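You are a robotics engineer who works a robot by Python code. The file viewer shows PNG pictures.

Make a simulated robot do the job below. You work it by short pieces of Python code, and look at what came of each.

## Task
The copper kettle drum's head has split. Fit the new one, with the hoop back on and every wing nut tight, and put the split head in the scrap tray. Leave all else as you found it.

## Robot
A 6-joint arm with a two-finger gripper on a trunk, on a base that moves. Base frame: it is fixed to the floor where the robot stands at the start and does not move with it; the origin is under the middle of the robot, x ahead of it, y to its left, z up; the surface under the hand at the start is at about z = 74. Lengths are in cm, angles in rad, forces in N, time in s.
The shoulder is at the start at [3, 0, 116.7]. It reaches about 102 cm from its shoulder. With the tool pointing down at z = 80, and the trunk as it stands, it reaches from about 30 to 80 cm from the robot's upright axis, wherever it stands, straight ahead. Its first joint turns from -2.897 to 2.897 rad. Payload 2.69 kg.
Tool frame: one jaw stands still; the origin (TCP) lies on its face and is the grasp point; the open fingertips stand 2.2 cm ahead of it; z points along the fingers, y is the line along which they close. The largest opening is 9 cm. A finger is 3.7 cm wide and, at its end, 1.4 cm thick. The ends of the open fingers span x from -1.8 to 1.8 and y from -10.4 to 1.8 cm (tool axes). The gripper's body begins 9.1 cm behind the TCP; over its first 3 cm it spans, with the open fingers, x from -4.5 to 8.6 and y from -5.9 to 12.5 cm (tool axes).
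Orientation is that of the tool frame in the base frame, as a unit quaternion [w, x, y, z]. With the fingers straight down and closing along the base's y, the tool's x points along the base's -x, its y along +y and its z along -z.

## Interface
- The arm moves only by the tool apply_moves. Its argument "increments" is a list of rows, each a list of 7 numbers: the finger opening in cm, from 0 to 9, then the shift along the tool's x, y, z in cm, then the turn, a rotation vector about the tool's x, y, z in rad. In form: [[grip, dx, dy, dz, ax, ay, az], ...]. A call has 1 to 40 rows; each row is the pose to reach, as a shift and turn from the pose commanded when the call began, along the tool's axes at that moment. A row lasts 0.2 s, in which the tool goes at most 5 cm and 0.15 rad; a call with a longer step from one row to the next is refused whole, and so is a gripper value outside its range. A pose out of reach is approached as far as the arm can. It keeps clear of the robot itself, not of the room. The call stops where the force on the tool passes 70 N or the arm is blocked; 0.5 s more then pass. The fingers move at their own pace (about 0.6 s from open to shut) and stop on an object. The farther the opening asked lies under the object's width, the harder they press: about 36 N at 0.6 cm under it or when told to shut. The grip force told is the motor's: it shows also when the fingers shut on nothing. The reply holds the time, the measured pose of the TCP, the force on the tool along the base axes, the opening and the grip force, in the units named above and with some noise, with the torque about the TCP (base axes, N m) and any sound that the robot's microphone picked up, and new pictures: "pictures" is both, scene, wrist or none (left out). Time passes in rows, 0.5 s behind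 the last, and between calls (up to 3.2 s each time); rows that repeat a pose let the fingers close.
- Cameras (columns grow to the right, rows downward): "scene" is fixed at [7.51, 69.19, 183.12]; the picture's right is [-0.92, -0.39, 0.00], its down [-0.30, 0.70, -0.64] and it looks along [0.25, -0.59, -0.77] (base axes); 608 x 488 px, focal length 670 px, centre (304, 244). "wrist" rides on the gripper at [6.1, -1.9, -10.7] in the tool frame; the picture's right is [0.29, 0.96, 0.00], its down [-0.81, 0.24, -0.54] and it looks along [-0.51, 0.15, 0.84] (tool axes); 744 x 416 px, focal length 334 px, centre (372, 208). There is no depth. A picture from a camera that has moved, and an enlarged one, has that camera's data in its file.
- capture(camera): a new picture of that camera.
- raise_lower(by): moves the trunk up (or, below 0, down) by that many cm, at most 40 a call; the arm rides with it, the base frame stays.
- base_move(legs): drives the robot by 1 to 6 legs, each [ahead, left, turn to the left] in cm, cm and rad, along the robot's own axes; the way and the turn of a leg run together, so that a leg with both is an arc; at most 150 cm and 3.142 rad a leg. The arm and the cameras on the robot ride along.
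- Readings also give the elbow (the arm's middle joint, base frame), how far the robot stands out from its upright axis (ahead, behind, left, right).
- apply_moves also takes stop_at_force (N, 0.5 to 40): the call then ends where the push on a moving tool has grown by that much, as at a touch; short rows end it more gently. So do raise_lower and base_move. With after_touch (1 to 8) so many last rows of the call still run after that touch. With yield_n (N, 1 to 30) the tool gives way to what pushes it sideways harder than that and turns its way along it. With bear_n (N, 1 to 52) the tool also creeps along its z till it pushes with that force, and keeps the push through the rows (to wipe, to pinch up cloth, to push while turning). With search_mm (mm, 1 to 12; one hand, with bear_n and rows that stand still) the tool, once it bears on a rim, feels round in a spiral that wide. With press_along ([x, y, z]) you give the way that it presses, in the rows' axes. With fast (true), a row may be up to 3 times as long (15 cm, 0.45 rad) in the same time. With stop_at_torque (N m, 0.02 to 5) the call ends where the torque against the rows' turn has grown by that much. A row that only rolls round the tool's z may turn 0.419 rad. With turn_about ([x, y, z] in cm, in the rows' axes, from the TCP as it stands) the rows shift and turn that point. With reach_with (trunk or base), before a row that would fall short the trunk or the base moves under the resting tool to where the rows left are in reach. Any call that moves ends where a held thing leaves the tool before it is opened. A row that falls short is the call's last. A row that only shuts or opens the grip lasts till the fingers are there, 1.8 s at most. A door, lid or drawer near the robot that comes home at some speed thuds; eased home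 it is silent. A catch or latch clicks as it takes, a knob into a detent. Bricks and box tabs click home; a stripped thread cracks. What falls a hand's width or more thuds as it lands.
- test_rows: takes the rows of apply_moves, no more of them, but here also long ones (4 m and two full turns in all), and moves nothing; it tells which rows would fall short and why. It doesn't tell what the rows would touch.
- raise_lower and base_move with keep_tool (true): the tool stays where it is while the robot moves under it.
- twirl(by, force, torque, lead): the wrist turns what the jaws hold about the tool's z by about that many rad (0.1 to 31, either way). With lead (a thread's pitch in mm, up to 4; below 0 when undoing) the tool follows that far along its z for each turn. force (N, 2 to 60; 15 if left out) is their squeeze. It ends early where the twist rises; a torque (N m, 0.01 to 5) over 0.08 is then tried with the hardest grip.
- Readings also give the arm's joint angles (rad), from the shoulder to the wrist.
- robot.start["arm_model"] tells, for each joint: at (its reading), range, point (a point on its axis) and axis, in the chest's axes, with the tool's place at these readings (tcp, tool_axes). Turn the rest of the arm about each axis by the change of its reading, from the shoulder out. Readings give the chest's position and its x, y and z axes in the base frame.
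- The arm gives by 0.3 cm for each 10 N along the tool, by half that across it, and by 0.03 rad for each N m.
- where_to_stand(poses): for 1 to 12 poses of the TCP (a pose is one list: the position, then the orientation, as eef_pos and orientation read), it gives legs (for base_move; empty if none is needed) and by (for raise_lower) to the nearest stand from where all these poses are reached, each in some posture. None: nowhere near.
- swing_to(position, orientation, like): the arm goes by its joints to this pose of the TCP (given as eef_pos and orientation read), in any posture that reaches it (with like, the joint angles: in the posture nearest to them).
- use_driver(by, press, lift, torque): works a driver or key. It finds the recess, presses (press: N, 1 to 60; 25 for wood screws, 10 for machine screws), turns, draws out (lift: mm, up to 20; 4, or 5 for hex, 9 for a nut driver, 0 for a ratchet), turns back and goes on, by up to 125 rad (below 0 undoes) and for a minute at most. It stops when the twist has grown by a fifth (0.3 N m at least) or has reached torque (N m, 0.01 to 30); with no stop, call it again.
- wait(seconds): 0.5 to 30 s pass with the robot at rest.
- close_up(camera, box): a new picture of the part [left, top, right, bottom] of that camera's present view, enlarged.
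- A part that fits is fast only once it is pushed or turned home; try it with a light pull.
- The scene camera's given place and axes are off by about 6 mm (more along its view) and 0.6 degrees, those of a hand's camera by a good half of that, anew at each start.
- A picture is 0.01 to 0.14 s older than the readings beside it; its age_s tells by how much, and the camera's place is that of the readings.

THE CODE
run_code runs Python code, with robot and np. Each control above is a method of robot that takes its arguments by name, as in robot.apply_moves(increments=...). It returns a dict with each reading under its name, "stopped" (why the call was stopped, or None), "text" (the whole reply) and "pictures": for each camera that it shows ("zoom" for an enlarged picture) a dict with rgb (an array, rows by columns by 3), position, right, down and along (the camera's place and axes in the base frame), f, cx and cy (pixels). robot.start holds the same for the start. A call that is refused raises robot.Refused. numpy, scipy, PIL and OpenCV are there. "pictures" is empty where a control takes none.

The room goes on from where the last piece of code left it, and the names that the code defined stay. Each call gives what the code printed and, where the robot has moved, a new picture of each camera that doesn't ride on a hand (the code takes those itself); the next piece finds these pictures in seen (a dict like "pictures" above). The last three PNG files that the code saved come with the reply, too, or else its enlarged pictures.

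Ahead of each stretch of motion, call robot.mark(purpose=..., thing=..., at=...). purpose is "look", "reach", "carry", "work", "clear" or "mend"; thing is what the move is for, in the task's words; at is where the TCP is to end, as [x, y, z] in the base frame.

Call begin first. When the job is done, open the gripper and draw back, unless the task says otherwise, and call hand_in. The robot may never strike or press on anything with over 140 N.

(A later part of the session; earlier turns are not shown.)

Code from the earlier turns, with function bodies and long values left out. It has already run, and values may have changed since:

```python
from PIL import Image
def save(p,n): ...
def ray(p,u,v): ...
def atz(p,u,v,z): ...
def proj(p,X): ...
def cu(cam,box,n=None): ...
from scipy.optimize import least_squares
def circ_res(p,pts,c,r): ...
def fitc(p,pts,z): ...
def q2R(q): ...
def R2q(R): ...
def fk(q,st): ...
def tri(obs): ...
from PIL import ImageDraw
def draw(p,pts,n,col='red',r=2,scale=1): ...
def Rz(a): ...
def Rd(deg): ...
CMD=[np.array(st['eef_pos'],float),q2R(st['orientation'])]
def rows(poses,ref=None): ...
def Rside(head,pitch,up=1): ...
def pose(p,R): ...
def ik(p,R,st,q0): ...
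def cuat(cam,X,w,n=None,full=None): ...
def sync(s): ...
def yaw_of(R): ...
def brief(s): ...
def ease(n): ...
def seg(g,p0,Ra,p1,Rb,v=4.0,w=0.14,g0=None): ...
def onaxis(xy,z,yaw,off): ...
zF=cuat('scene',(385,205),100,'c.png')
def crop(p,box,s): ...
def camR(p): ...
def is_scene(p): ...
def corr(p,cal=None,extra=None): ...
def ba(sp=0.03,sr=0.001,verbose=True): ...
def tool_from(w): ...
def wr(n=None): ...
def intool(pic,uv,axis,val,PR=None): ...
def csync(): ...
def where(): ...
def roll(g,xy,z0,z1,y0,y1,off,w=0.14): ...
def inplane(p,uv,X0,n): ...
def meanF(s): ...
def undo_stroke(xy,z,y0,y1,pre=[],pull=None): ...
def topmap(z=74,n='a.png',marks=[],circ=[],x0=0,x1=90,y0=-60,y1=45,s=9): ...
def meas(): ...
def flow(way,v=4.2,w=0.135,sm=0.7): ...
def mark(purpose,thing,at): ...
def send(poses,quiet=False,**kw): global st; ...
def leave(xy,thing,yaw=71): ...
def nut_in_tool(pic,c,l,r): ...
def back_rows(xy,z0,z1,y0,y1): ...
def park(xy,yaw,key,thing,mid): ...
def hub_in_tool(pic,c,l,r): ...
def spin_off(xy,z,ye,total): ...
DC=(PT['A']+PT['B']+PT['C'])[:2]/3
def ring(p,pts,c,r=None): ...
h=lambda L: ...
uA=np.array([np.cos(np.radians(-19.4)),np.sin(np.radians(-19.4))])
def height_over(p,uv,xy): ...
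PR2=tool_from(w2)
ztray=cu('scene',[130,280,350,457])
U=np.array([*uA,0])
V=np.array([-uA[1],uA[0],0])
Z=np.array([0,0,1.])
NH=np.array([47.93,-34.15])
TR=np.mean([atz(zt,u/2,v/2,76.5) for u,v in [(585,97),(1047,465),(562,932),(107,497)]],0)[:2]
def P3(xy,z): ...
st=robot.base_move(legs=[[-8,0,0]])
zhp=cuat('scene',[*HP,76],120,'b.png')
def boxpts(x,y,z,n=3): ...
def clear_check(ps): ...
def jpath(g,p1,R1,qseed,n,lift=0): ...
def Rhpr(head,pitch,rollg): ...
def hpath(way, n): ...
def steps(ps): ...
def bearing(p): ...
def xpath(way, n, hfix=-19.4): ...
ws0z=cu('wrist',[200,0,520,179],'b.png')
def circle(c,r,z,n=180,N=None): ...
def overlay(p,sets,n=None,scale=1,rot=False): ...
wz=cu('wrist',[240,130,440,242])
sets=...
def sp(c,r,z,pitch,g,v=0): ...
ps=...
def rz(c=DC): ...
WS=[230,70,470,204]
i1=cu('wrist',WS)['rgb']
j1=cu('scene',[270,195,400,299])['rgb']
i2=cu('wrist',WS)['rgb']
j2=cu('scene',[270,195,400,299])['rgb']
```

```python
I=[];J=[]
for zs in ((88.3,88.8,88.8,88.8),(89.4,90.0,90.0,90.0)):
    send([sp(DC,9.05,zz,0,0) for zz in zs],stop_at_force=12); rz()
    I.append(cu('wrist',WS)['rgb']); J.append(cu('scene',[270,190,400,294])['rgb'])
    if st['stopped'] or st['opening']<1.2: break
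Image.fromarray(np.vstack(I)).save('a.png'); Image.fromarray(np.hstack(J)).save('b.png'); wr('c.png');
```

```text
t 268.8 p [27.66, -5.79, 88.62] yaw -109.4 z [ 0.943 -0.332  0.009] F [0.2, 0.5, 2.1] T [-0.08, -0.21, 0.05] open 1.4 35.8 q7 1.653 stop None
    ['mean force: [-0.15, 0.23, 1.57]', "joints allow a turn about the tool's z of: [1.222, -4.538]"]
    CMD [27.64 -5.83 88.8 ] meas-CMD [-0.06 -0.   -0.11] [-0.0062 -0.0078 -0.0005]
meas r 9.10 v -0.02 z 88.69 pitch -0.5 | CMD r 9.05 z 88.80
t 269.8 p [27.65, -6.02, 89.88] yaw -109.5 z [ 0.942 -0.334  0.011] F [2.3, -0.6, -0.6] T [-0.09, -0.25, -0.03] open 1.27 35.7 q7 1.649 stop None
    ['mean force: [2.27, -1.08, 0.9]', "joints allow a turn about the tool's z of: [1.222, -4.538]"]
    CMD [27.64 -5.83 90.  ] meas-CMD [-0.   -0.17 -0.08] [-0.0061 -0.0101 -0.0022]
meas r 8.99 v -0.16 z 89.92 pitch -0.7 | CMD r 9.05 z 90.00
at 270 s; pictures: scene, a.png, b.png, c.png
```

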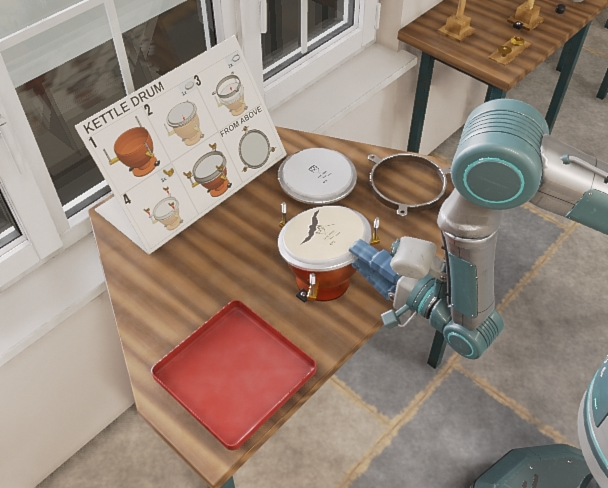

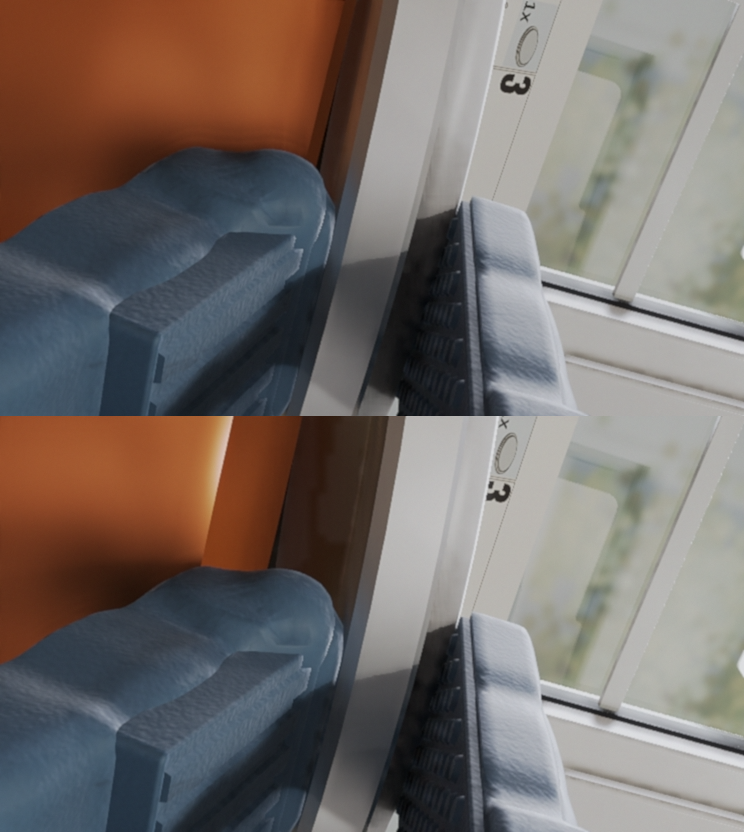

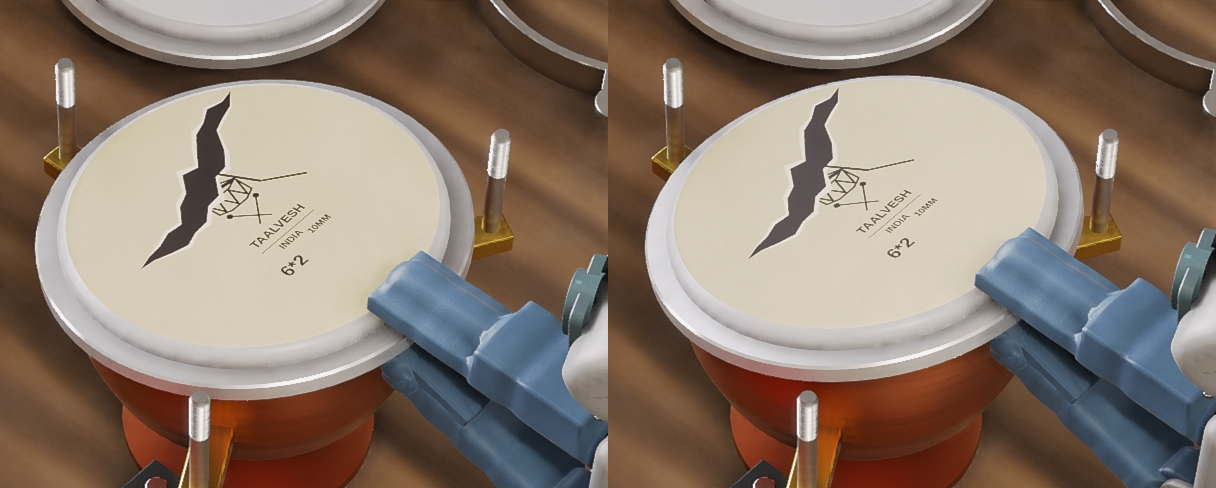

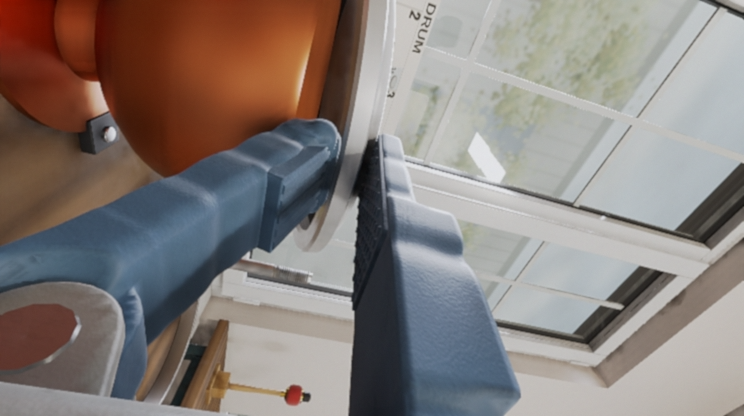

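```python
PIV=np.array([-4.85,-8.07])
JAW0=np.array([(-3.1,-2.72),(-2.3,0.48),(-2.1,1.28),(-2.3,1.7),(-2.9,2.0),(-3.95,1.3),(-4.7,-2.1),(-5.5,-5.2),(-6.15,-7.5)])
def jaw(g):
    v=JAW0[2]-PIV; L=np.linalg.norm(v); d=np.arcsin((-(g+.15)-PIV[0])/L)-np.arcsin(v[0]/L)
    M=np.array([[np.cos(d),np.sin(d)],[-np.sin(d),np.cos(d)]])
    return (JAW0-PIV)@M.T+PIV, 14+np.degrees(d)
def t2w(yz,r,z,pitch):
    a=np.radians(pitch); yz=np.atleast_2d(yz)
    return np.stack([r-(yz[:,1]*np.cos(a)+yz[:,0]*np.sin(a)), z+yz[:,0]*np.cos(a)-yz[:,1]*np.sin(a)],1)
def bytip(c,rt,zt,pitch,g,v=0):
    o=t2w(jaw(g)[0][2],0,0,pitch)[0]; return sp(c,rt-o[0],zt-o[1],pitch,g,v)
def jaw_now(c=DC):
    P,R=meas(); r=-(P-P3(c,0))@U; a=-np.degrees(np.arcsin(R[2,2])); J=t2w(jaw(st['opening'])[0],r,P[2],a)
    print('tip',J[2].round(2),'pad rear',J[0].round(2),'outer',J[5:].round(2).tolist(),'fixed tip',t2w((0,2.2),r,P[2],a).round(2)); return J
jaw_now(); print([(g,round(jaw(g)[1],1)) for g in (0.1,1,2,3,4)])
mark('mend','split head',bytip(DC,4,89,14,2.0)[1])
ps=[bytip(DC,7.95,88.55,2,1.75),bytip(DC,7.8,88.7,7,2.0),bytip(DC,7.6,88.85,11.5,2.0),bytip(DC,7.3,89.0,14,2.0),bytip(DC,6.7,89.0,14,2.0),bytip(DC,6.0,89.0,14,2.0),bytip(DC,5.3,89.0,14,2.0)]
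send(ps,stop_at_force=6); rz(); jaw_now()
cu('wrist',WS,'a.png'); cu('scene',[270,190,400,294],'b.png'); wr('c.png');
```

```text
tip [ 7.93 88.52] pad rear [11.83 87.18] outer [[7.75, 86.67], [11.07, 85.64], [14.09, 84.58], [16.33, 83.73]] fixed tip [[ 6.79 89.95]]
[(0.1, np.float64(25.8)), (1, np.float64(19.9)), (2, np.float64(13.7)), (3, np.float64(7.7)), (4, np.float64(1.7))]
t 272.2 p [30.37, -6.93, 91.4] yaw -109.7 z [ 0.914 -0.327 -0.241] F [-0.4, 0.8, -0.7] T [0.0, -0.03, -0.02] open 2.03 0.4 q7 1.588 stop None
    ["joints allow a turn about the tool's z of: [1.396, -4.538]"]
    CMD [30.49 -6.83 91.4 ] meas-CMD [-0.21 -0.11  0.08] [-0.0008 -0.0004 -0.004 ]
meas r 6.20 v -0.17 z 91.48 pitch 14.0 | CMD r 6.04 z 91.40
tip [ 5.46 89.05] pad rear [ 9.58 89.07] outer [[5.9, 87.25], [9.38, 87.37], [12.59, 87.37], [14.97, 87.31]] fixed tip [[ 4.07 90.94]]
at 272 s; pictures: scene, a.png, b.png, c.png
```

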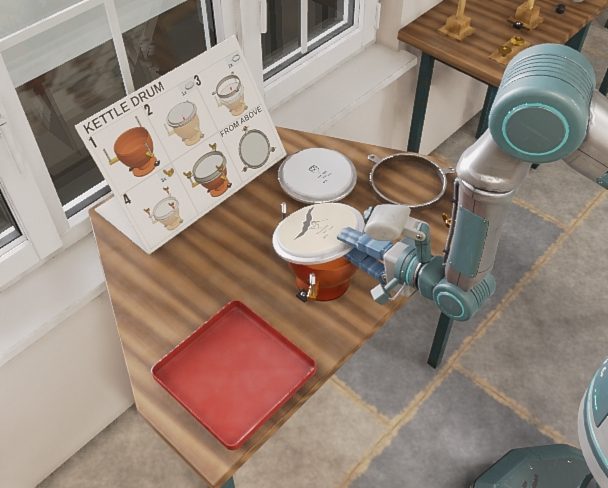

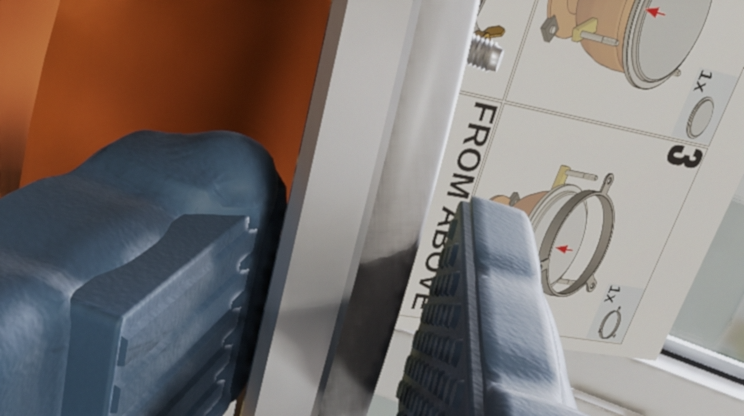

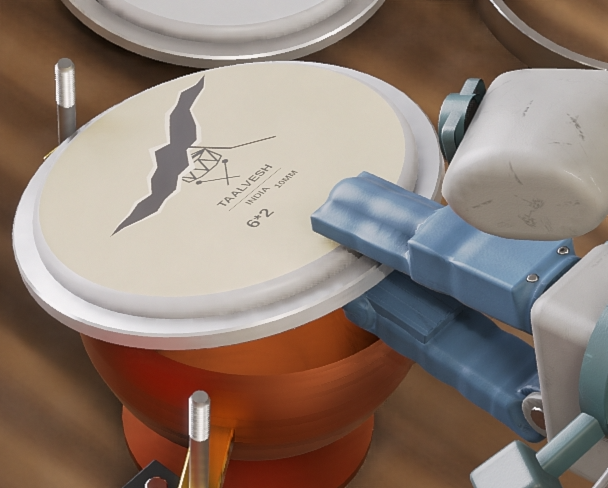

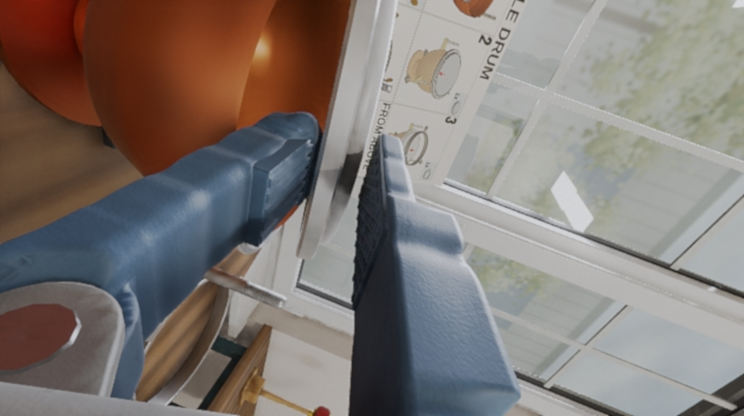

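```python
def fit_disc(obs,x0,fix_tilt=None):
    # obs: (pic,pts,r,dz) circle of radius r, dz along the normal from the skin's top
    def nrm(x): n=Z+x[3]*U+x[4]*V; return n/np.linalg.norm(n)
    def f(x):
        n=nrm(x); out=[]
        for p,pts,r,dz in obs:
            c=x[:3]+dz*n
            for uv in pts: out.append(np.linalg.norm(inplane(p,uv,c,n)-c)-r)
        if fix_tilt is not None: out+=fix_tilt(x,n)
        return np.array(out)
    s=least_squares(f,x0); return s.x[:3],nrm(s.x),np.abs(s.fun).max()
zq=cu('scene',[270,190,400,294]); wq=cu('wrist',WS)
P,R=meas()
c,n,e=fit_disc([(zq,[(33,208),(250,61),(410,150),(200,297),(330,262),(80,272),(100,118),(330,74)],7.6,0)],[*(DC+1.4*uA),88.5,.25,0],lambda x,n:[((x[:3]+6.2*U*np.sqrt(1-(n@U)**2)-6.2*(n@U)*Z)[2]-86.4)])
print(c,(c-P3(DC,0))@U,(c-P3(DC,0))@V,np.degrees(np.arcsin([n@U,n@V])),e, 'in tool',R.T@(c+0.22*Z-P))
```

```text
[37.94616186 -9.65712961 88.05878643] 1.9386781070104118 -0.1866069244081138 [15.33383461 -0.40133779] 0.2845020728533836 in tool [ 0.02232477 -1.13830245  8.66971465]
at 272 s; pictures: 381_zoom.png, 382_zoom.png
```

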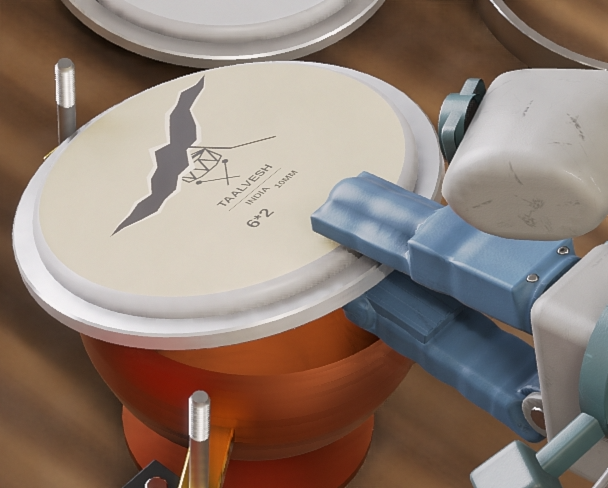

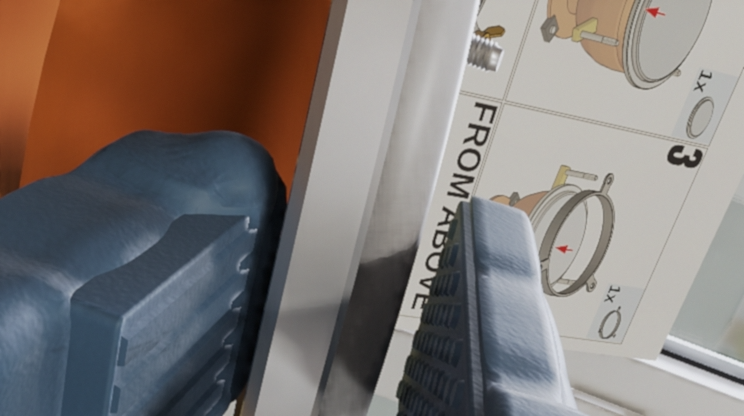

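```python
ps=[bytip(DC,r,89.05,14.5,2.0) for r in (4.7,4.0,3.3,2.7,2.2)]
send(ps,stop_at_force=5); rz(); jaw_now()
cu('wrist',WS,'a.png'); zq=cu('scene',[260,185,390,289],'b.png'); wr('c.png');
```

```text
t 273.8 p [33.32, -7.97, 91.45] yaw -109.4 z [ 0.913 -0.324 -0.248] F [0.1, -0.7, -0.8] T [0.0, -0.02, 0.01] open 2.03 0.3 q7 1.553 stop None
    ["joints allow a turn about the tool's z of: [1.396, -4.538]"]
    CMD [33.43 -7.87 91.46] meas-CMD [-0.12 -0.12  0.03] [-0.0068 -0.     -0.0018]
meas r 2.99 v -0.15 z 91.49 pitch 14.4 | CMD r 2.92 z 91.46
tip [ 2.26 89.05] pad rear [ 6.39 89.11] outer [[2.72, 87.26], [6.2, 87.41], [9.4, 87.43], [11.79, 87.39]] fixed tip [[ 0.85 90.94]]
at 274 s; pictures: scene, a.png, b.png, c.png
```

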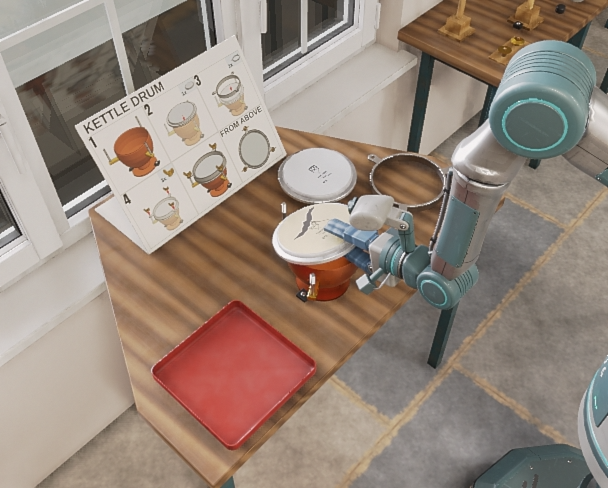

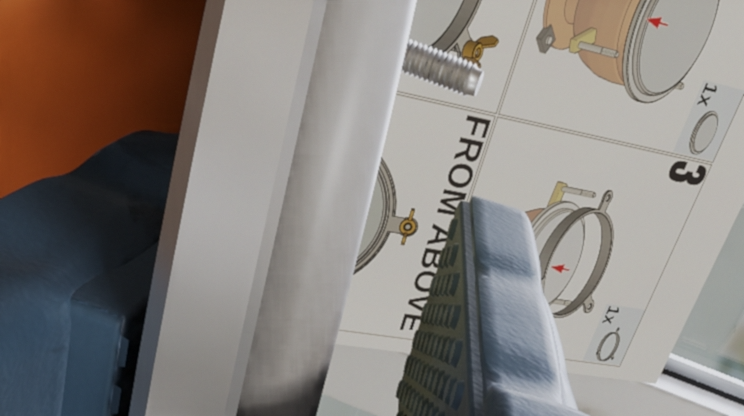

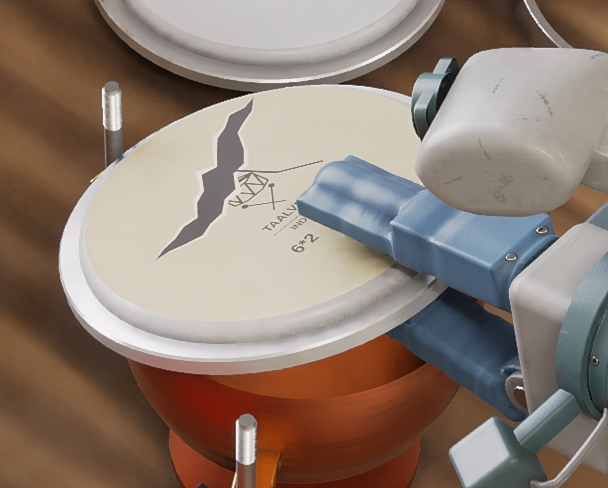

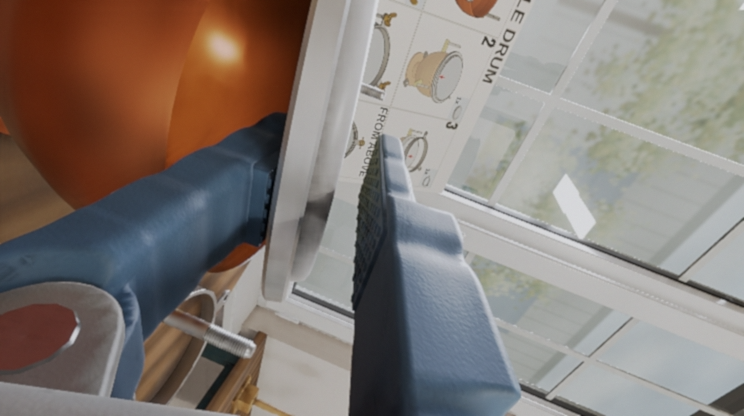

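```python
send([sp(DC,2.92,91.2,14.5,1.6),sp(DC,2.92,91.0,14.5,1.25),sp(DC,2.92,91.0,14.5,0),sp(DC,2.92,91.0,14.5,0)]); jaw_now()
i1=cu('wrist',WS)['rgb']
mark('carry','split head',P3(TR,80)-5.4*U)
send([sp(DC,3.2,91.8,13,0),sp(DC,3.6,92.8,10,0),sp(DC,4.0,93.4,7,0),sp(DC,4.0,93.4,7,0),sp(DC,4.0,93.4,7,0)]); jaw_now()
wd1=cu('wrist',WS); Image.fromarray(np.vstack([i1,wd1['rgb']])).save('a.png'); zq=cu('scene',[260,165,400,277],'b.png'); wd1f=wr('c.png');
```

```text
t 275.2 p [33.04, -7.75, 90.88] yaw -109.5 z [ 0.911 -0.324 -0.257] F [-2.0, 0.1, 0.0] T [0.02, 0.15, -0.02] open 0.35 33.0 q7 1.553 stop None
    ['mean force: [-1.33, 0.5, -0.03]', "joints allow a turn about the tool's z of: [1.396, -4.538]"]
    CMD [33.43 -7.87 91.  ] meas-CMD [-0.35  0.03 -0.07] [-0.0042  0.0082 -0.0028]
tip [ 2.76 90.28] pad rear [ 6.83 89.61] outer [[2.89, 88.43], [6.34, 87.97], [9.5, 87.43], [11.84, 86.97]] fixed tip [[ 1.13 90.37]]
t 276.3 p [32.29, -7.27, 93.21] yaw -109.4 z [ 0.937 -0.33  -0.116] F [0.0, 0.4, -0.3] T [-0.01, 0.03, 0.03] open 0.35 33.0 q7 1.576 stop None
    ['mean force: [-0.25, 0.01, 0.13]', "joints allow a turn about the tool's z of: [1.396, -4.538]"]
    CMD [32.41 -7.51 93.4 ] meas-CMD [-0.15  0.18 -0.15] [-0.0037 -0.0054 -0.0005]
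tip [ 3.61 92.68] pad rear [ 7.54 91.44] outer [[3.48, 90.83], [6.82, 89.88], [9.87, 88.89], [12.13, 88.1]] fixed tip [[ 2.01 93.  ]]
at 276 s; pictures: scene, a.png, b.png, c.png
```

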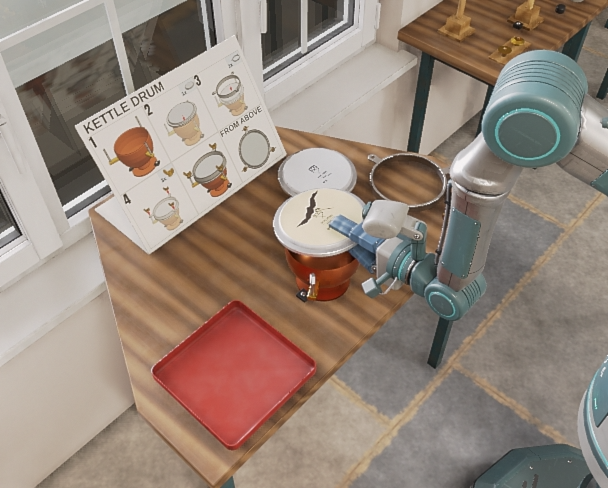

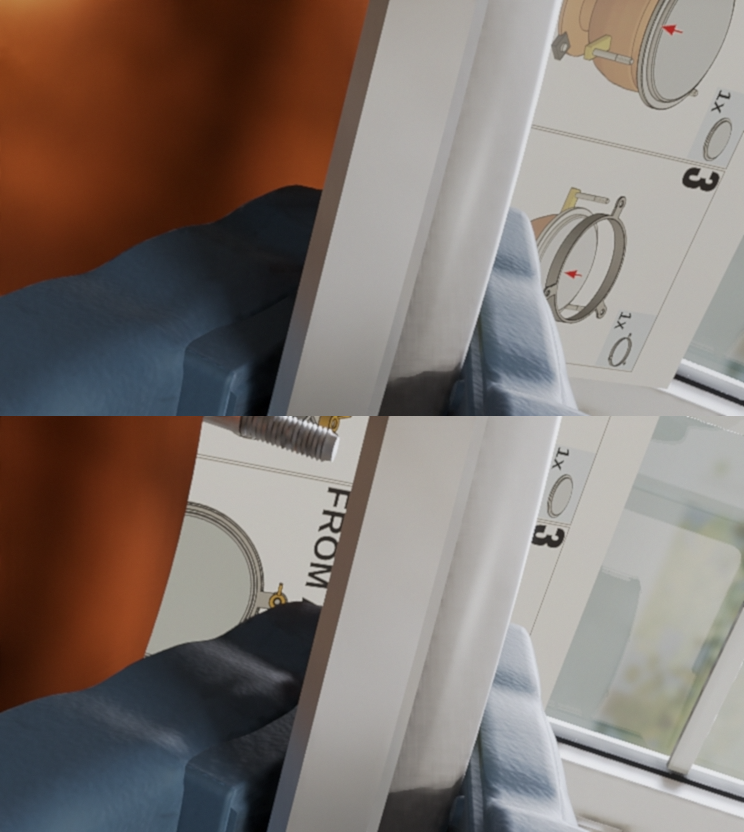

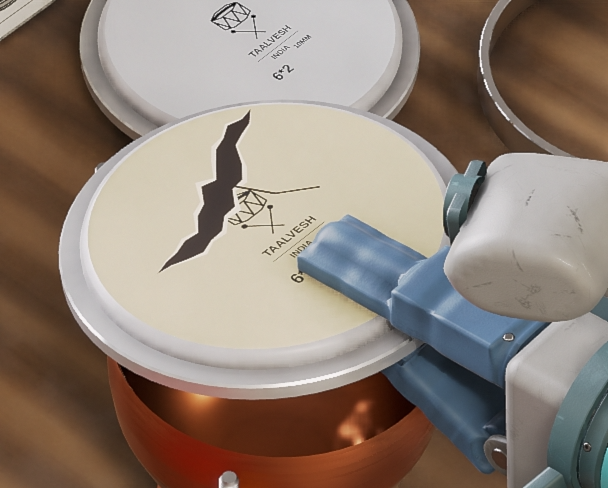

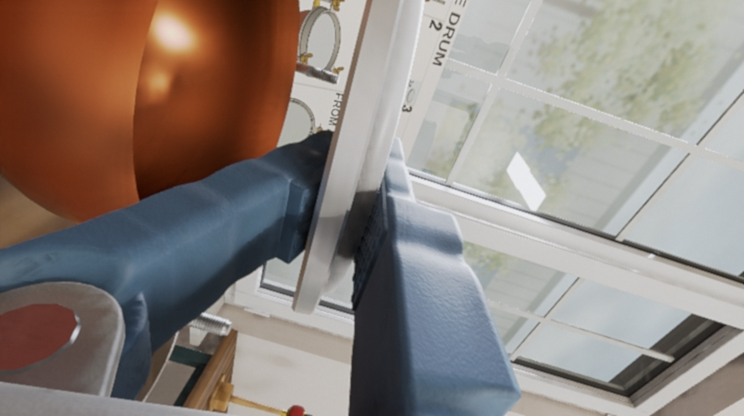

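```python
def pose_rz(ps_,c):
    g,p,R=ps_; return g,-(p-P3(c,0))@U,p[2],-np.degrees(np.arcsin(R[2,2]))
def outer_at(ps_,c,rq,gmin=0.35):
    g,r,z_,a=pose_rz(ps_,c); J=t2w(np.vstack([jaw(max(g,gmin))[0][4:],[(-6.2,-9.8),(-6.2,-17)]]),r,z_,a)
    return round(float(np.interp(rq,J[:,0],J[:,1],left=99)),2),round(float(J[:,1].min()),2)
P,R=meas()
c,n,e=fit_disc([(zq,[(88,238),(250,107),(270,350),(140,320),(125,155),(380,127),(441,195),(360,330)],7.6,0)],[*(DC+1.4*uA),92.5,.12,0],lambda x,n:[(P-0.22*Z-x[:3])@n])
print(np.degrees(np.arcsin([n@U,n@V])),e,'in tool',R.T@(c+0.22*Z-P),R.T@n)
ZC=(R.T@(c+0.22*Z-P))[2]
far=t2w((-1.55,ZC+8.92),0,0,19)[0]; rT=-9.6-far[0]; zT=74.6-far[1]; print(rT,zT)
mark('carry','split head',sp(TR,rT,zT,19,0)[1])
ps=flow([sp(DC,4.5,95,7,0,v=2),sp(DC,6,95,10,0,v=16),sp(TR,rT,90,14,0),sp(TR,rT,zT+1.2,19,0)],v=3.5,sm=1.0)
print(len(ps),robot.test_rows(increments=rows(ps))['text'],outer_at(sp(TR,rT,zT-.4,19,0),TR,10.9))
send(ps)
wr('a.png'); cu('scene',[140,285,360,461],'b.png');
```

```text
[ 5.73243224 -0.68021202] 0.08178230335240766 in tool [0.16672108 0.08308286 4.95106208] [-0.01351303  0.99978355 -0.01581928]
3.010716216762601 80.58152987263048
13 every row is in reach (76.97, 76.85)
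t 280.0 p [39.62, 19.05, 81.52] yaw -109.4 z [ 0.892 -0.315 -0.323] F [0.8, 0.1, 0.2] T [0.03, 0.02, -0.01] open 0.35 33.1 q7 1.312 stop None
    ["joints allow a turn about the tool's z of: [1.571, -4.189]"]
    CMD [39.78 18.91 81.78] meas-CMD [-0.19  0.1  -0.24] [-0.0008 -0.0027 -0.0001]
at 280 s; pictures: scene, a.png, b.png
```

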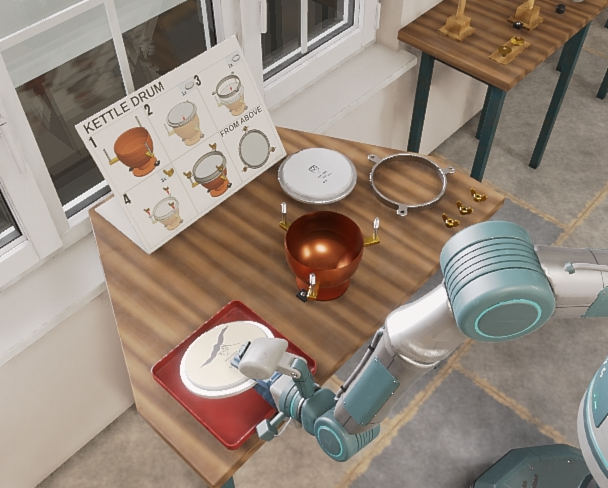

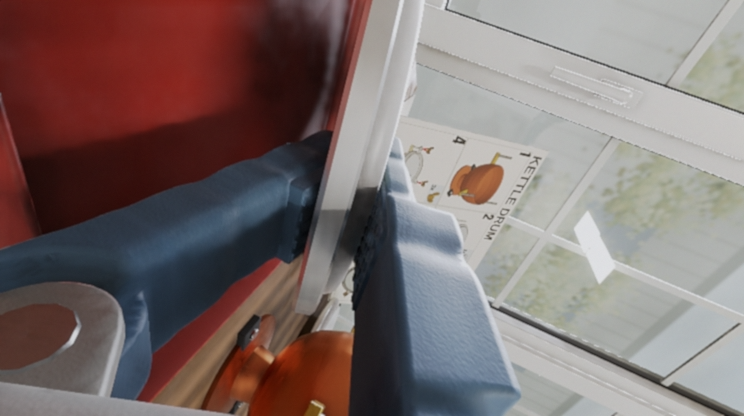

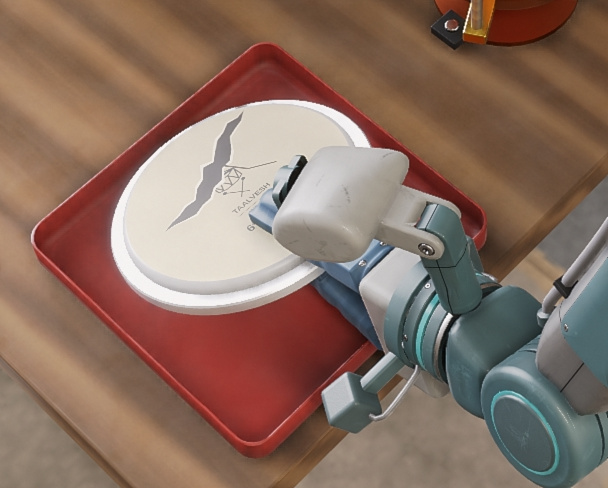

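```python
wt=wr()
for zz in (76,76.5,77): print(zz,[round(atz(corr(wt),*uv,zz)@U,2) for uv in [(2,98),(36,230)]],[round(atz(corr(ztray),u/2,v/2,zz-.22)@U,2) for u,v in [(800,702),(950,552)]])
zBowl=cu('scene',[272,198,386,290]); overlay(zBowl,[(circle(DC,7.6,86.1),'cyan')],'c.png',2)
send([sp(TR,rT,zT+d,19,0) for d in (0.7,0.4,0.2,0,-0.2,-0.35)],stop_at_force=1.5); rz(TR); jaw_now(TR)
wr('a.png'); cu('scene',[140,285,360,461],'b.png');
```

```text
76 [np.float64(24.29), np.float64(24.21)] [np.float64(23.64), np.float64(23.75)]
76.5 [np.float64(24.03), np.float64(23.96)] [np.float64(23.45), np.float64(23.56)]
77 [np.float64(23.77), np.float64(23.7)] [np.float64(23.26), np.float64(23.37)]
t 281.6 p [39.66, 18.95, 80.68] yaw -109.4 z [ 0.892 -0.315 -0.323] F [0.5, 0.2, -0.3] T [-0.01, -0.04, 0.03] open 0.35 32.5 q7 1.312 stop stopped in row 6: the force on the tool changed by as much as was asked; the commanded pose now lies on the row's line, as far along as the tool got
    ["joints allow a turn about the tool's z of: [1.571, -4.189]", "stopped in row 6: the force on the tool changed by as much as was asked; the commanded pose now lies on the row's line, as far along as the tool got"]
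    CMD [39.78 18.91 80.68] meas-CMD [-0.1   0.06 -0.  ] [-0.0034 -0.0021 -0.0007]
meas r 3.13 v 0.03 z 80.68 pitch 18.8 | CMD r 3.01 z 80.68
tip [ 2.67 79.99] pad rear [ 6.78 79.61] outer [[2.93, 78.16], [6.41, 77.93], [9.59, 77.61], [11.97, 77.32]] fixed tip [[ 1.05 79.97]]
at 282 s; pictures: scene, c.png, a.png, b.png
```

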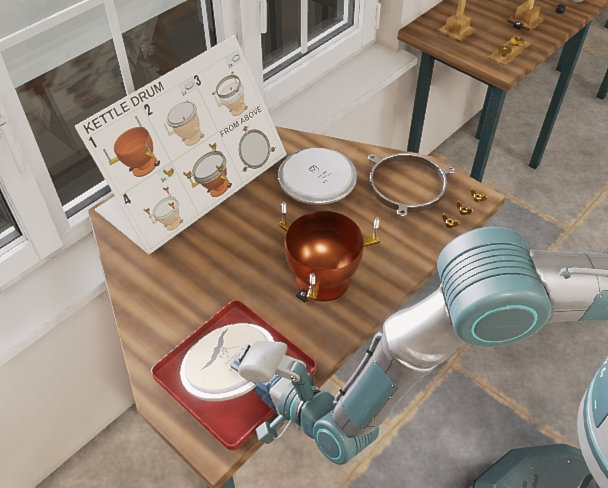

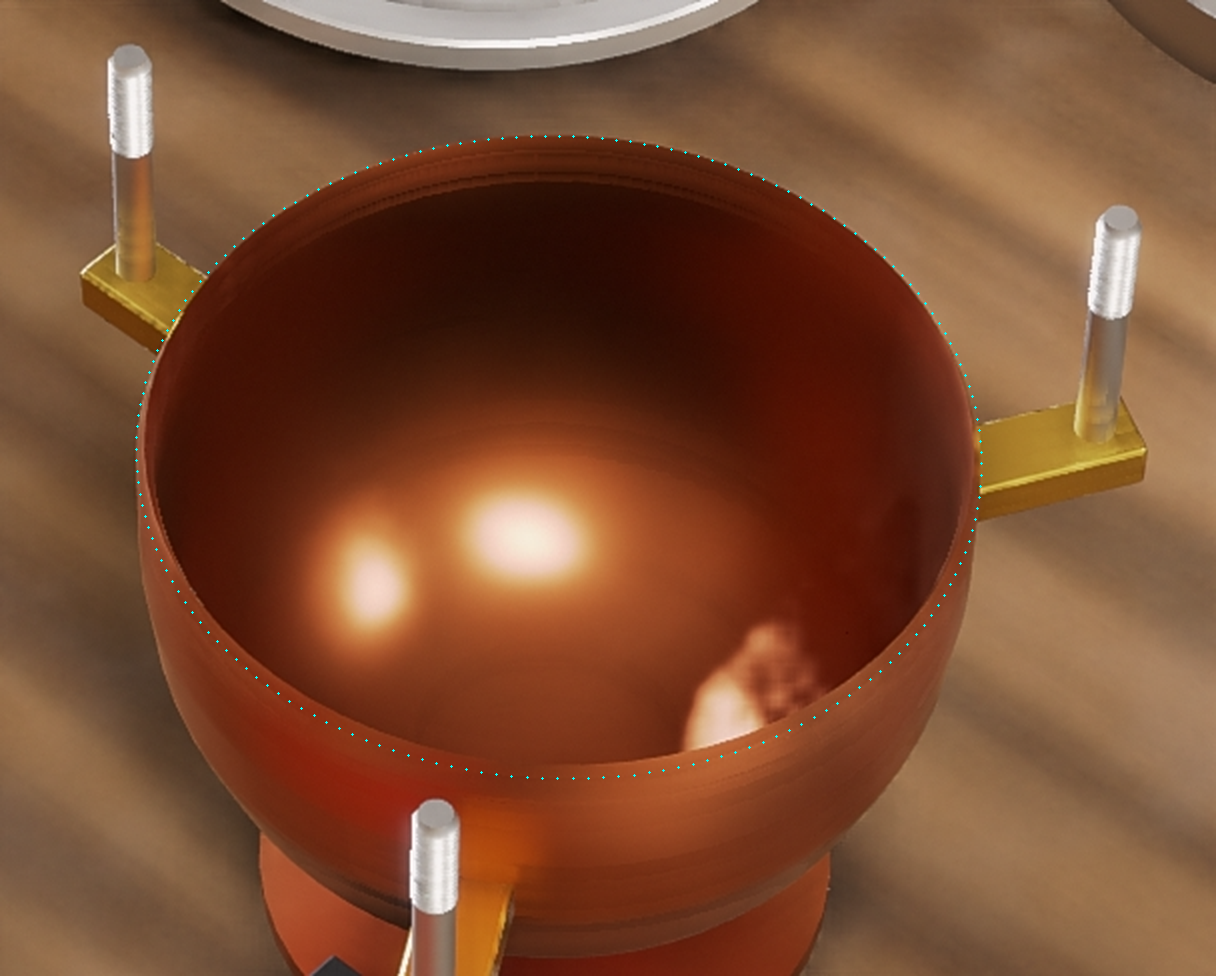

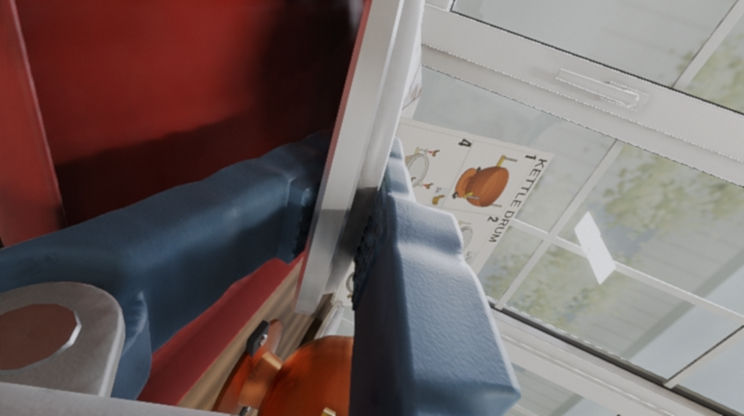

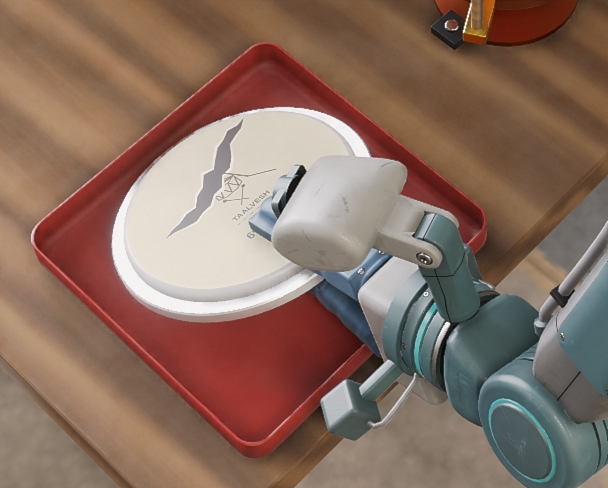

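```python
ps=[bytip(TR,*a) for a in [(2.55,79.3,21,1.4),(2.6,78.5,24,2.2),(3.6,77.9,27.5,2.6),(5.1,77.4,31.5,2.7),(6.5,77.05,36,2.8),(7.5,77.3,39,2.9),(8.4,77.8,39.5,2.9),(9.3,78.5,39.5,2.9),(10.6,79.7,39.5,2.9)]]
print([outer_at(p,TR,10.6) for p in ps],steps(ps),robot.test_rows(increments=rows(ps))['text'])
mark('clear','split head',ps[-1][1])
send(ps,stop_at_force=5); jaw_now(TR)
wr('a.png'); cu('scene',[140,285,360,461],'b.png');
```

```text
[(78.05, 77.53), (78.34, 76.82), (78.29, 76.31), (77.78, 75.89), (77.23, 75.64), (77.12, 75.97), (77.06, 76.48), (77.18, 77.18), (99.0, 78.38)] (np.float64(1.77), 0.079) every row is in reach
t 284.9 p [35.87, 20.26, 80.78] yaw -109.3 z [ 0.739 -0.261 -0.621] F [0.1, -0.3, 0.9] T [-0.02, -0.12, 0.03] open 2.88 4.4 q7 1.169 stop stopped in row 8: the force on the tool changed by as much as was asked; the commanded pose now lies on the row's line, as far along as the tool got
    ["joints allow a turn about the tool's z of: [1.745, -4.014]", "stopped in row 8: the force on the tool changed by as much as was asked; the commanded pose now lies on the row's line, as far along as the tool got"]
    CMD [35.98 20.25 80.78] meas-CMD [-0.08  0.02  0.04] [-0.0078 -0.0116  0.002 ]
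tip [ 7.82 77.51] pad rear [11.39 79.57] outer [[9.09, 76.17], [12.06, 77.99], [14.85, 79.57], [16.95, 80.7]] fixed tip [[ 5.4  79.46]]
at 285 s; pictures: scene, a.png, b.png
```

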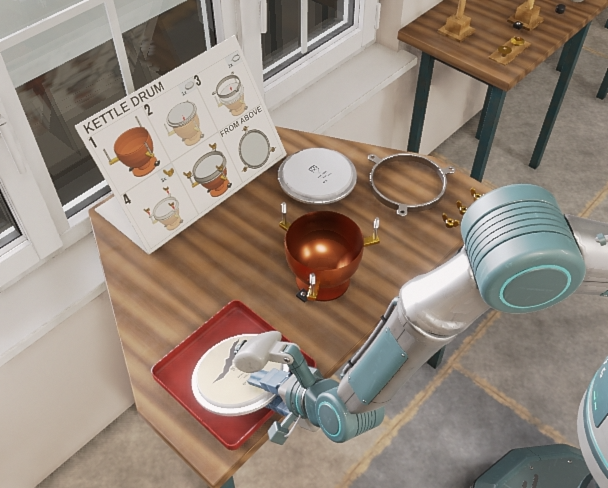

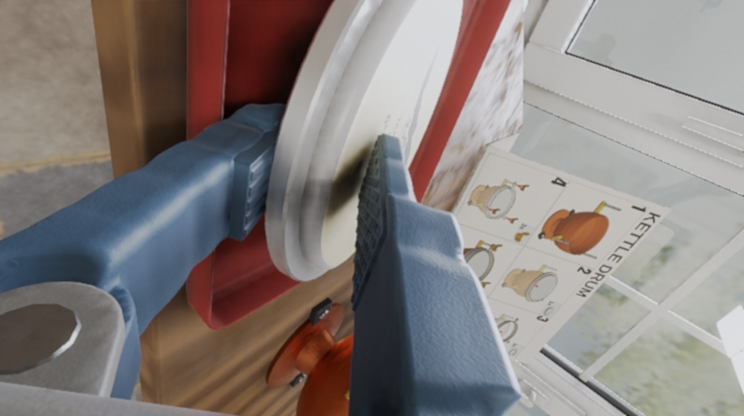

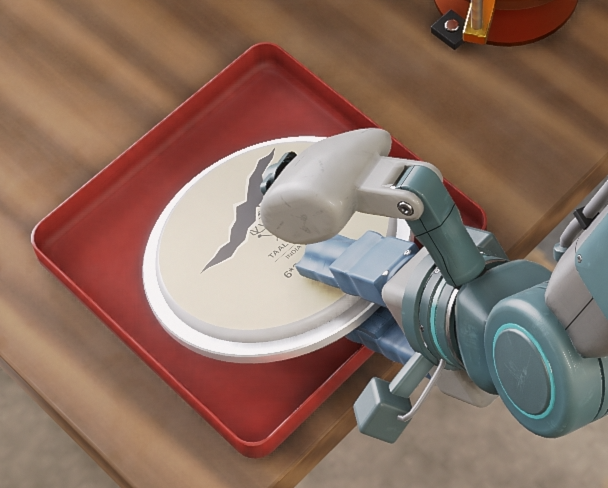

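```python
ps=[bytip(TR,*a) for a in [(7.2,77.3,39.5,3.4),(6.0,77.0,40,3.9),(4.8,76.6,42,4.5),(4.1,76.3,45,5.3),(4.3,76.1,48.5,6.0),(5.2,76.05,51,6.6),(6.5,76.05,51,6.6),(7.4,76.05,51,6.6),(7.9,76.05,51,6.6)]]
print([outer_at(p,TR,10.6) for p in ps],steps(ps),robot.test_rows(increments=rows(ps))['text'])
mark('mend','split head',ps[-1][1])
send(ps,stop_at_force=5); jaw_now(TR)
wr('a.png'); cu('scene',[140,285,360,461],'b.png');
```

```text
[(77.52, 76.05), (78.39, 75.84), (79.68, 75.56), (81.51, 75.31), (82.96, 75.17), (83.27, 75.19), (80.68, 75.19), (78.82, 75.19), (77.68, 75.19)] (np.float64(1.72), 0.061) every row is in reach
t 289.7 p [38.87, 19.18, 81.28] yaw -109.3 z [ 0.592 -0.211 -0.778] F [1.7, -0.4, 0.8] T [-0.03, -0.02, 0.01] open 6.57 0.1 q7 0.667 stop None
    ["joints allow a turn about the tool's z of: [2.269, -3.665]"]
    CMD [39.23 19.11 81.46] meas-CMD [-0.33  0.06 -0.22] [-0.0041  0.004   0.0006]
tip [ 8.22 75.86] pad rear [ 9.99 79.58] outer [[10.03, 75.47], [11.44, 78.66], [12.83, 81.54], [13.92, 83.66]] fixed tip [[ 2.54 79.53]]
at 290 s; pictures: scene, a.png, b.png
```

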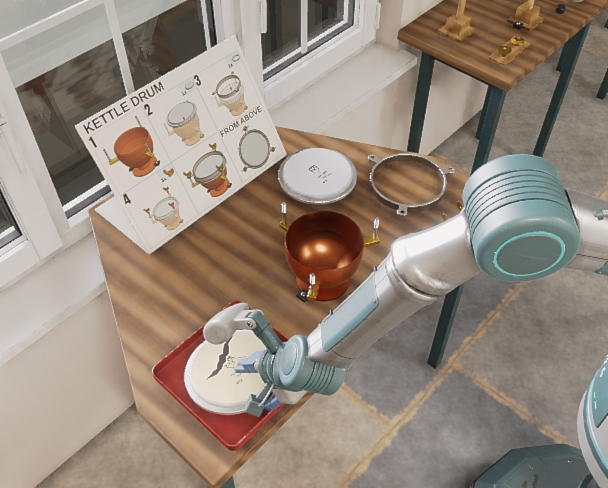

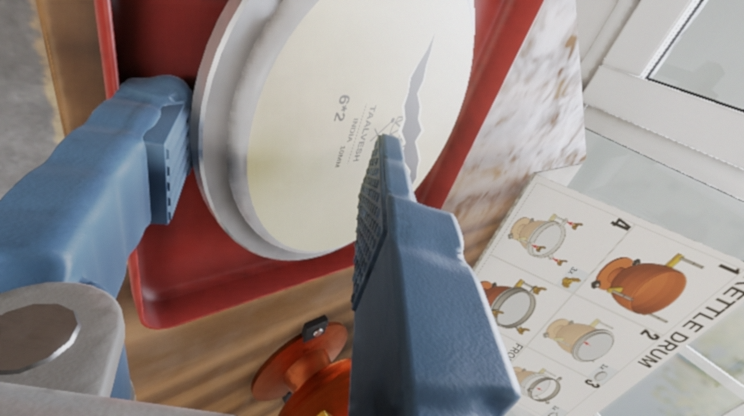

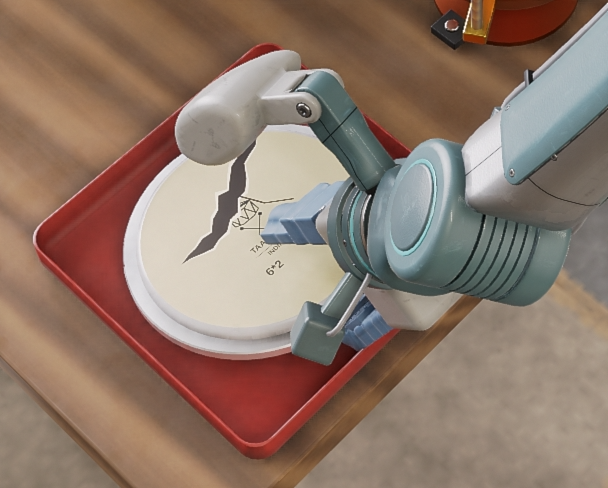

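```python
zq=cu('scene',[140,285,360,461]); wq=wr()
c,n,e=fit_disc([(zq,[(138,250),(150,198),(185,163),(170,313),(235,335),(285,329),(310,143)],7.6,0),(wq,[(247,165),(262,88),(310,8),(262,225),(305,251),(340,245),(474,50),(450,138),(425,180)],7.6,0)],[*TR,76.2,0,0])
print(c,(c-P3(TR,0))@U,(c-P3(TR,0))@V,np.degrees(np.arcsin([n@U,n@V])),e)
cu('wrist',[80,50,320,184],'a.png');
```

```text
[43.04379532 18.51128967 77.0950842 ] 0.20507647267959178 0.706601631143948 [7.66218399 2.05224431] 0.48096372398613063
at 290 s; pictures: a.png
```

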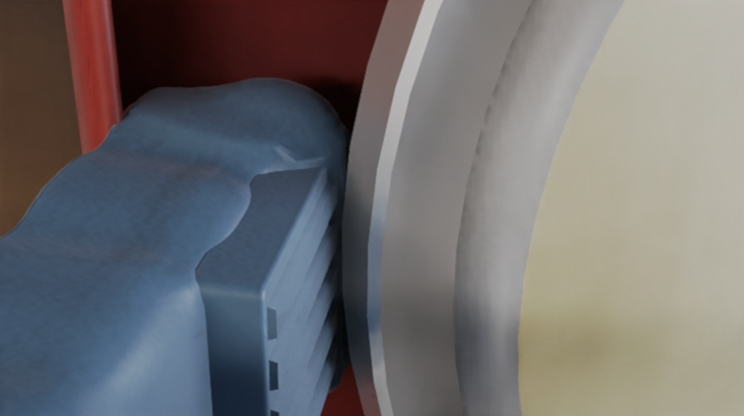

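```python
ps=[bytip(TR,*a) for a in [(7.5,76.1,54,7.3),(7.3,76.1,57,8.0),(7.3,76.1,59,8.5),(7.5,76.1,60,9.0),(7.8,76.1,60,9.0),(8.0,76.1,60,9.0)]]
print([t2w(jaw(p[0])[0][5],*pose_rz(p,TR)[1:]).round(1).tolist() for p in ps],steps(ps),robot.test_rows(increments=rows(ps))['text'])
send(ps,stop_at_force=5); jaw_now(TR); print(st['joint angles'])
wr('a.png'); cu('scene',[140,285,360,461],'b.png');
```

```text
[[[9.3, 75.9]], [[9.1, 76.2]], [[9.1, 76.3]], [[9.3, 76.5]], [[9.6, 76.5]], [[9.8, 76.5]]] (np.float64(1.34), 0.052) every row is in reach
t 292.2 p [41.66, 18.24, 81.07] yaw -109.4 z [ 0.465 -0.168 -0.869] F [0.4, -0.6, 0.1] T [0.02, -0.02, 0.01] open 8.93 0.0 q7 -0.035 stop None
    ["joints allow a turn about the tool's z of: [2.967, -2.967]"]
    CMD [42.23 18.05 81.26] meas-CMD [-0.55  0.13 -0.2 ] [-0.0017  0.0071 -0.0008]
tip [ 8.52 75.95] pad rear [ 8.63 80.07] outer [[10.33, 76.33], [10.33, 79.81], [10.44, 83.01], [10.58, 85.4]] fixed tip [[-0.11 79.15]]
[-0.353, 1.155, 0.0, 1.333, 2.183, -0.396, -0.035]
at 292 s; pictures: scene, a.png, b.png
```

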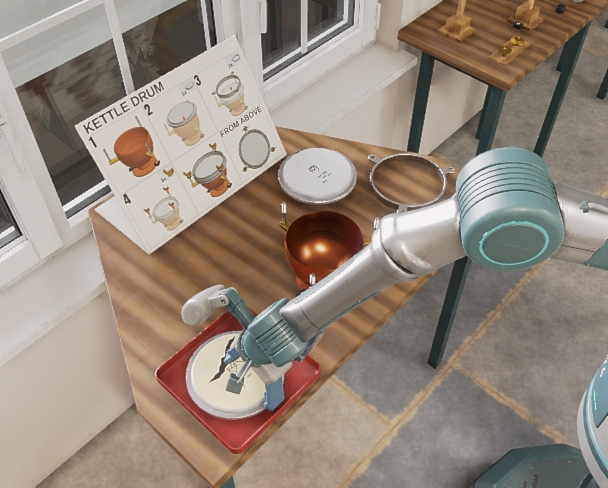

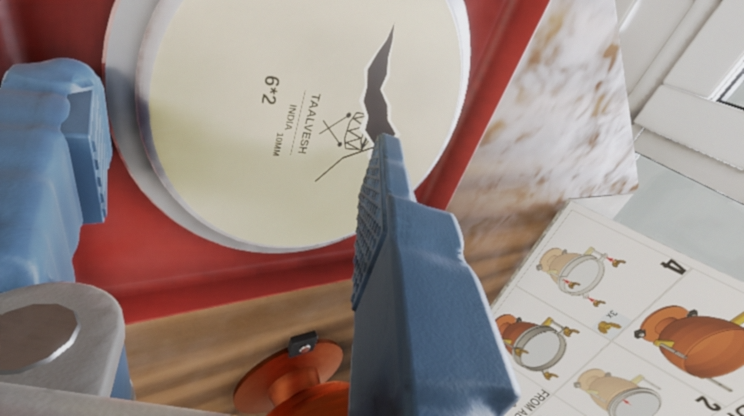

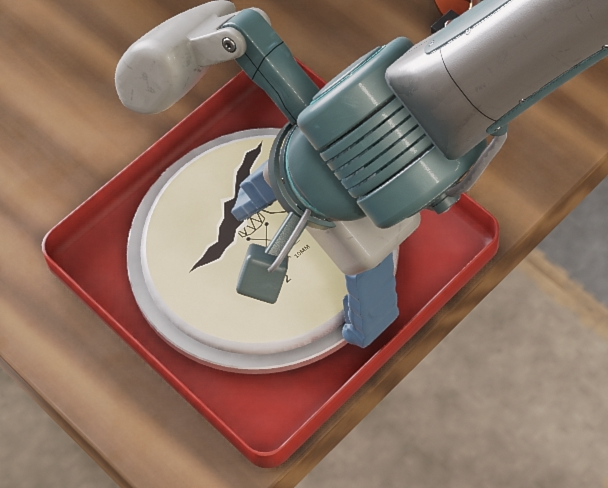

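```python
EARS={k:atz(corr(zhp),*uv,75.88) for k,uv in dict(A=(115,154),B=(511,215),C=(265,429)).items()}
for k,X in EARS.items(): print(k,X.round(2),(X@U).round(2),(X@V).round(2))
print('NH',P3(NH,0)@U,P3(NH,0)@V)
# camera box corners from two scene pictures
for xx in (7.5,8.6): print(intool(zF,(147,95),0,xx,PR2).round(1),intool(zF,(238,103),0,xx,PR2).round(1),intool(zF,(150,8),0,xx,PR2).round(1))
P,R=meas(); CMD[0]=CMD[0]+0.5*(P-CMD[0])
vN=-0.3
hi=bytip(NH,10.6,79.0,16,2.0,vN)
ps=flow([(9.0,CMD[0]+3*Z,Rside(-19.4,57)),(2.0,P3(TR,91)-5*U-3*V,Rside(-19.4,38)),sp(DC,-1,96,26,2.0,v=9),sp(DC,-5,96,20,2.0,v=-10),(2.0,hi[1]+10*Z-0.5*V,hi[2]),hi],v=4.0,w=0.1,sm=0.9)
print(len(ps),steps(ps),clear_check(ps),robot.test_rows(increments=rows(ps))['text'])
```

```text
A [ 38.43 -45.32  75.88] 51.3 -29.98
B [ 20.42 -48.61  75.88] 35.41 -39.07
C [ 26.65 -31.38  75.88] 35.56 -20.75
NH 56.55196464925698 -16.290570717724673
[  7.5  -1.1 -10.1] [  7.5  -4.1 -11.7] [  7.5  -1.  -13.3]
[  8.6  -1.9 -11.4] [  8.6  -4.8 -13. ] [  8.6  -1.7 -14.5]
22 (np.float64(3.84), 0.096) [(2.9, 12.5), (4.6, 13.1), (6.6, 13.4), (8.3, 12.7), (9.9, 11.8), (11.3, 10.1), (12.3, 6.8), (13.3, 3.7), (14.3, 0.0), (15.2, 0.5), (15.5, 0.8), (15.5, 0.8), (15.5, 0.8), (15.5, 0.8), (15.3, 0.6), (14.5, 0.9), (13.1, 1.8), (11.4, 2.1), (8.8, 0.8), (5.1, 0.7), (2.1, 0.6), (1.0, 0.5)] every row is in reach
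at 292 s; pictures: scene
```

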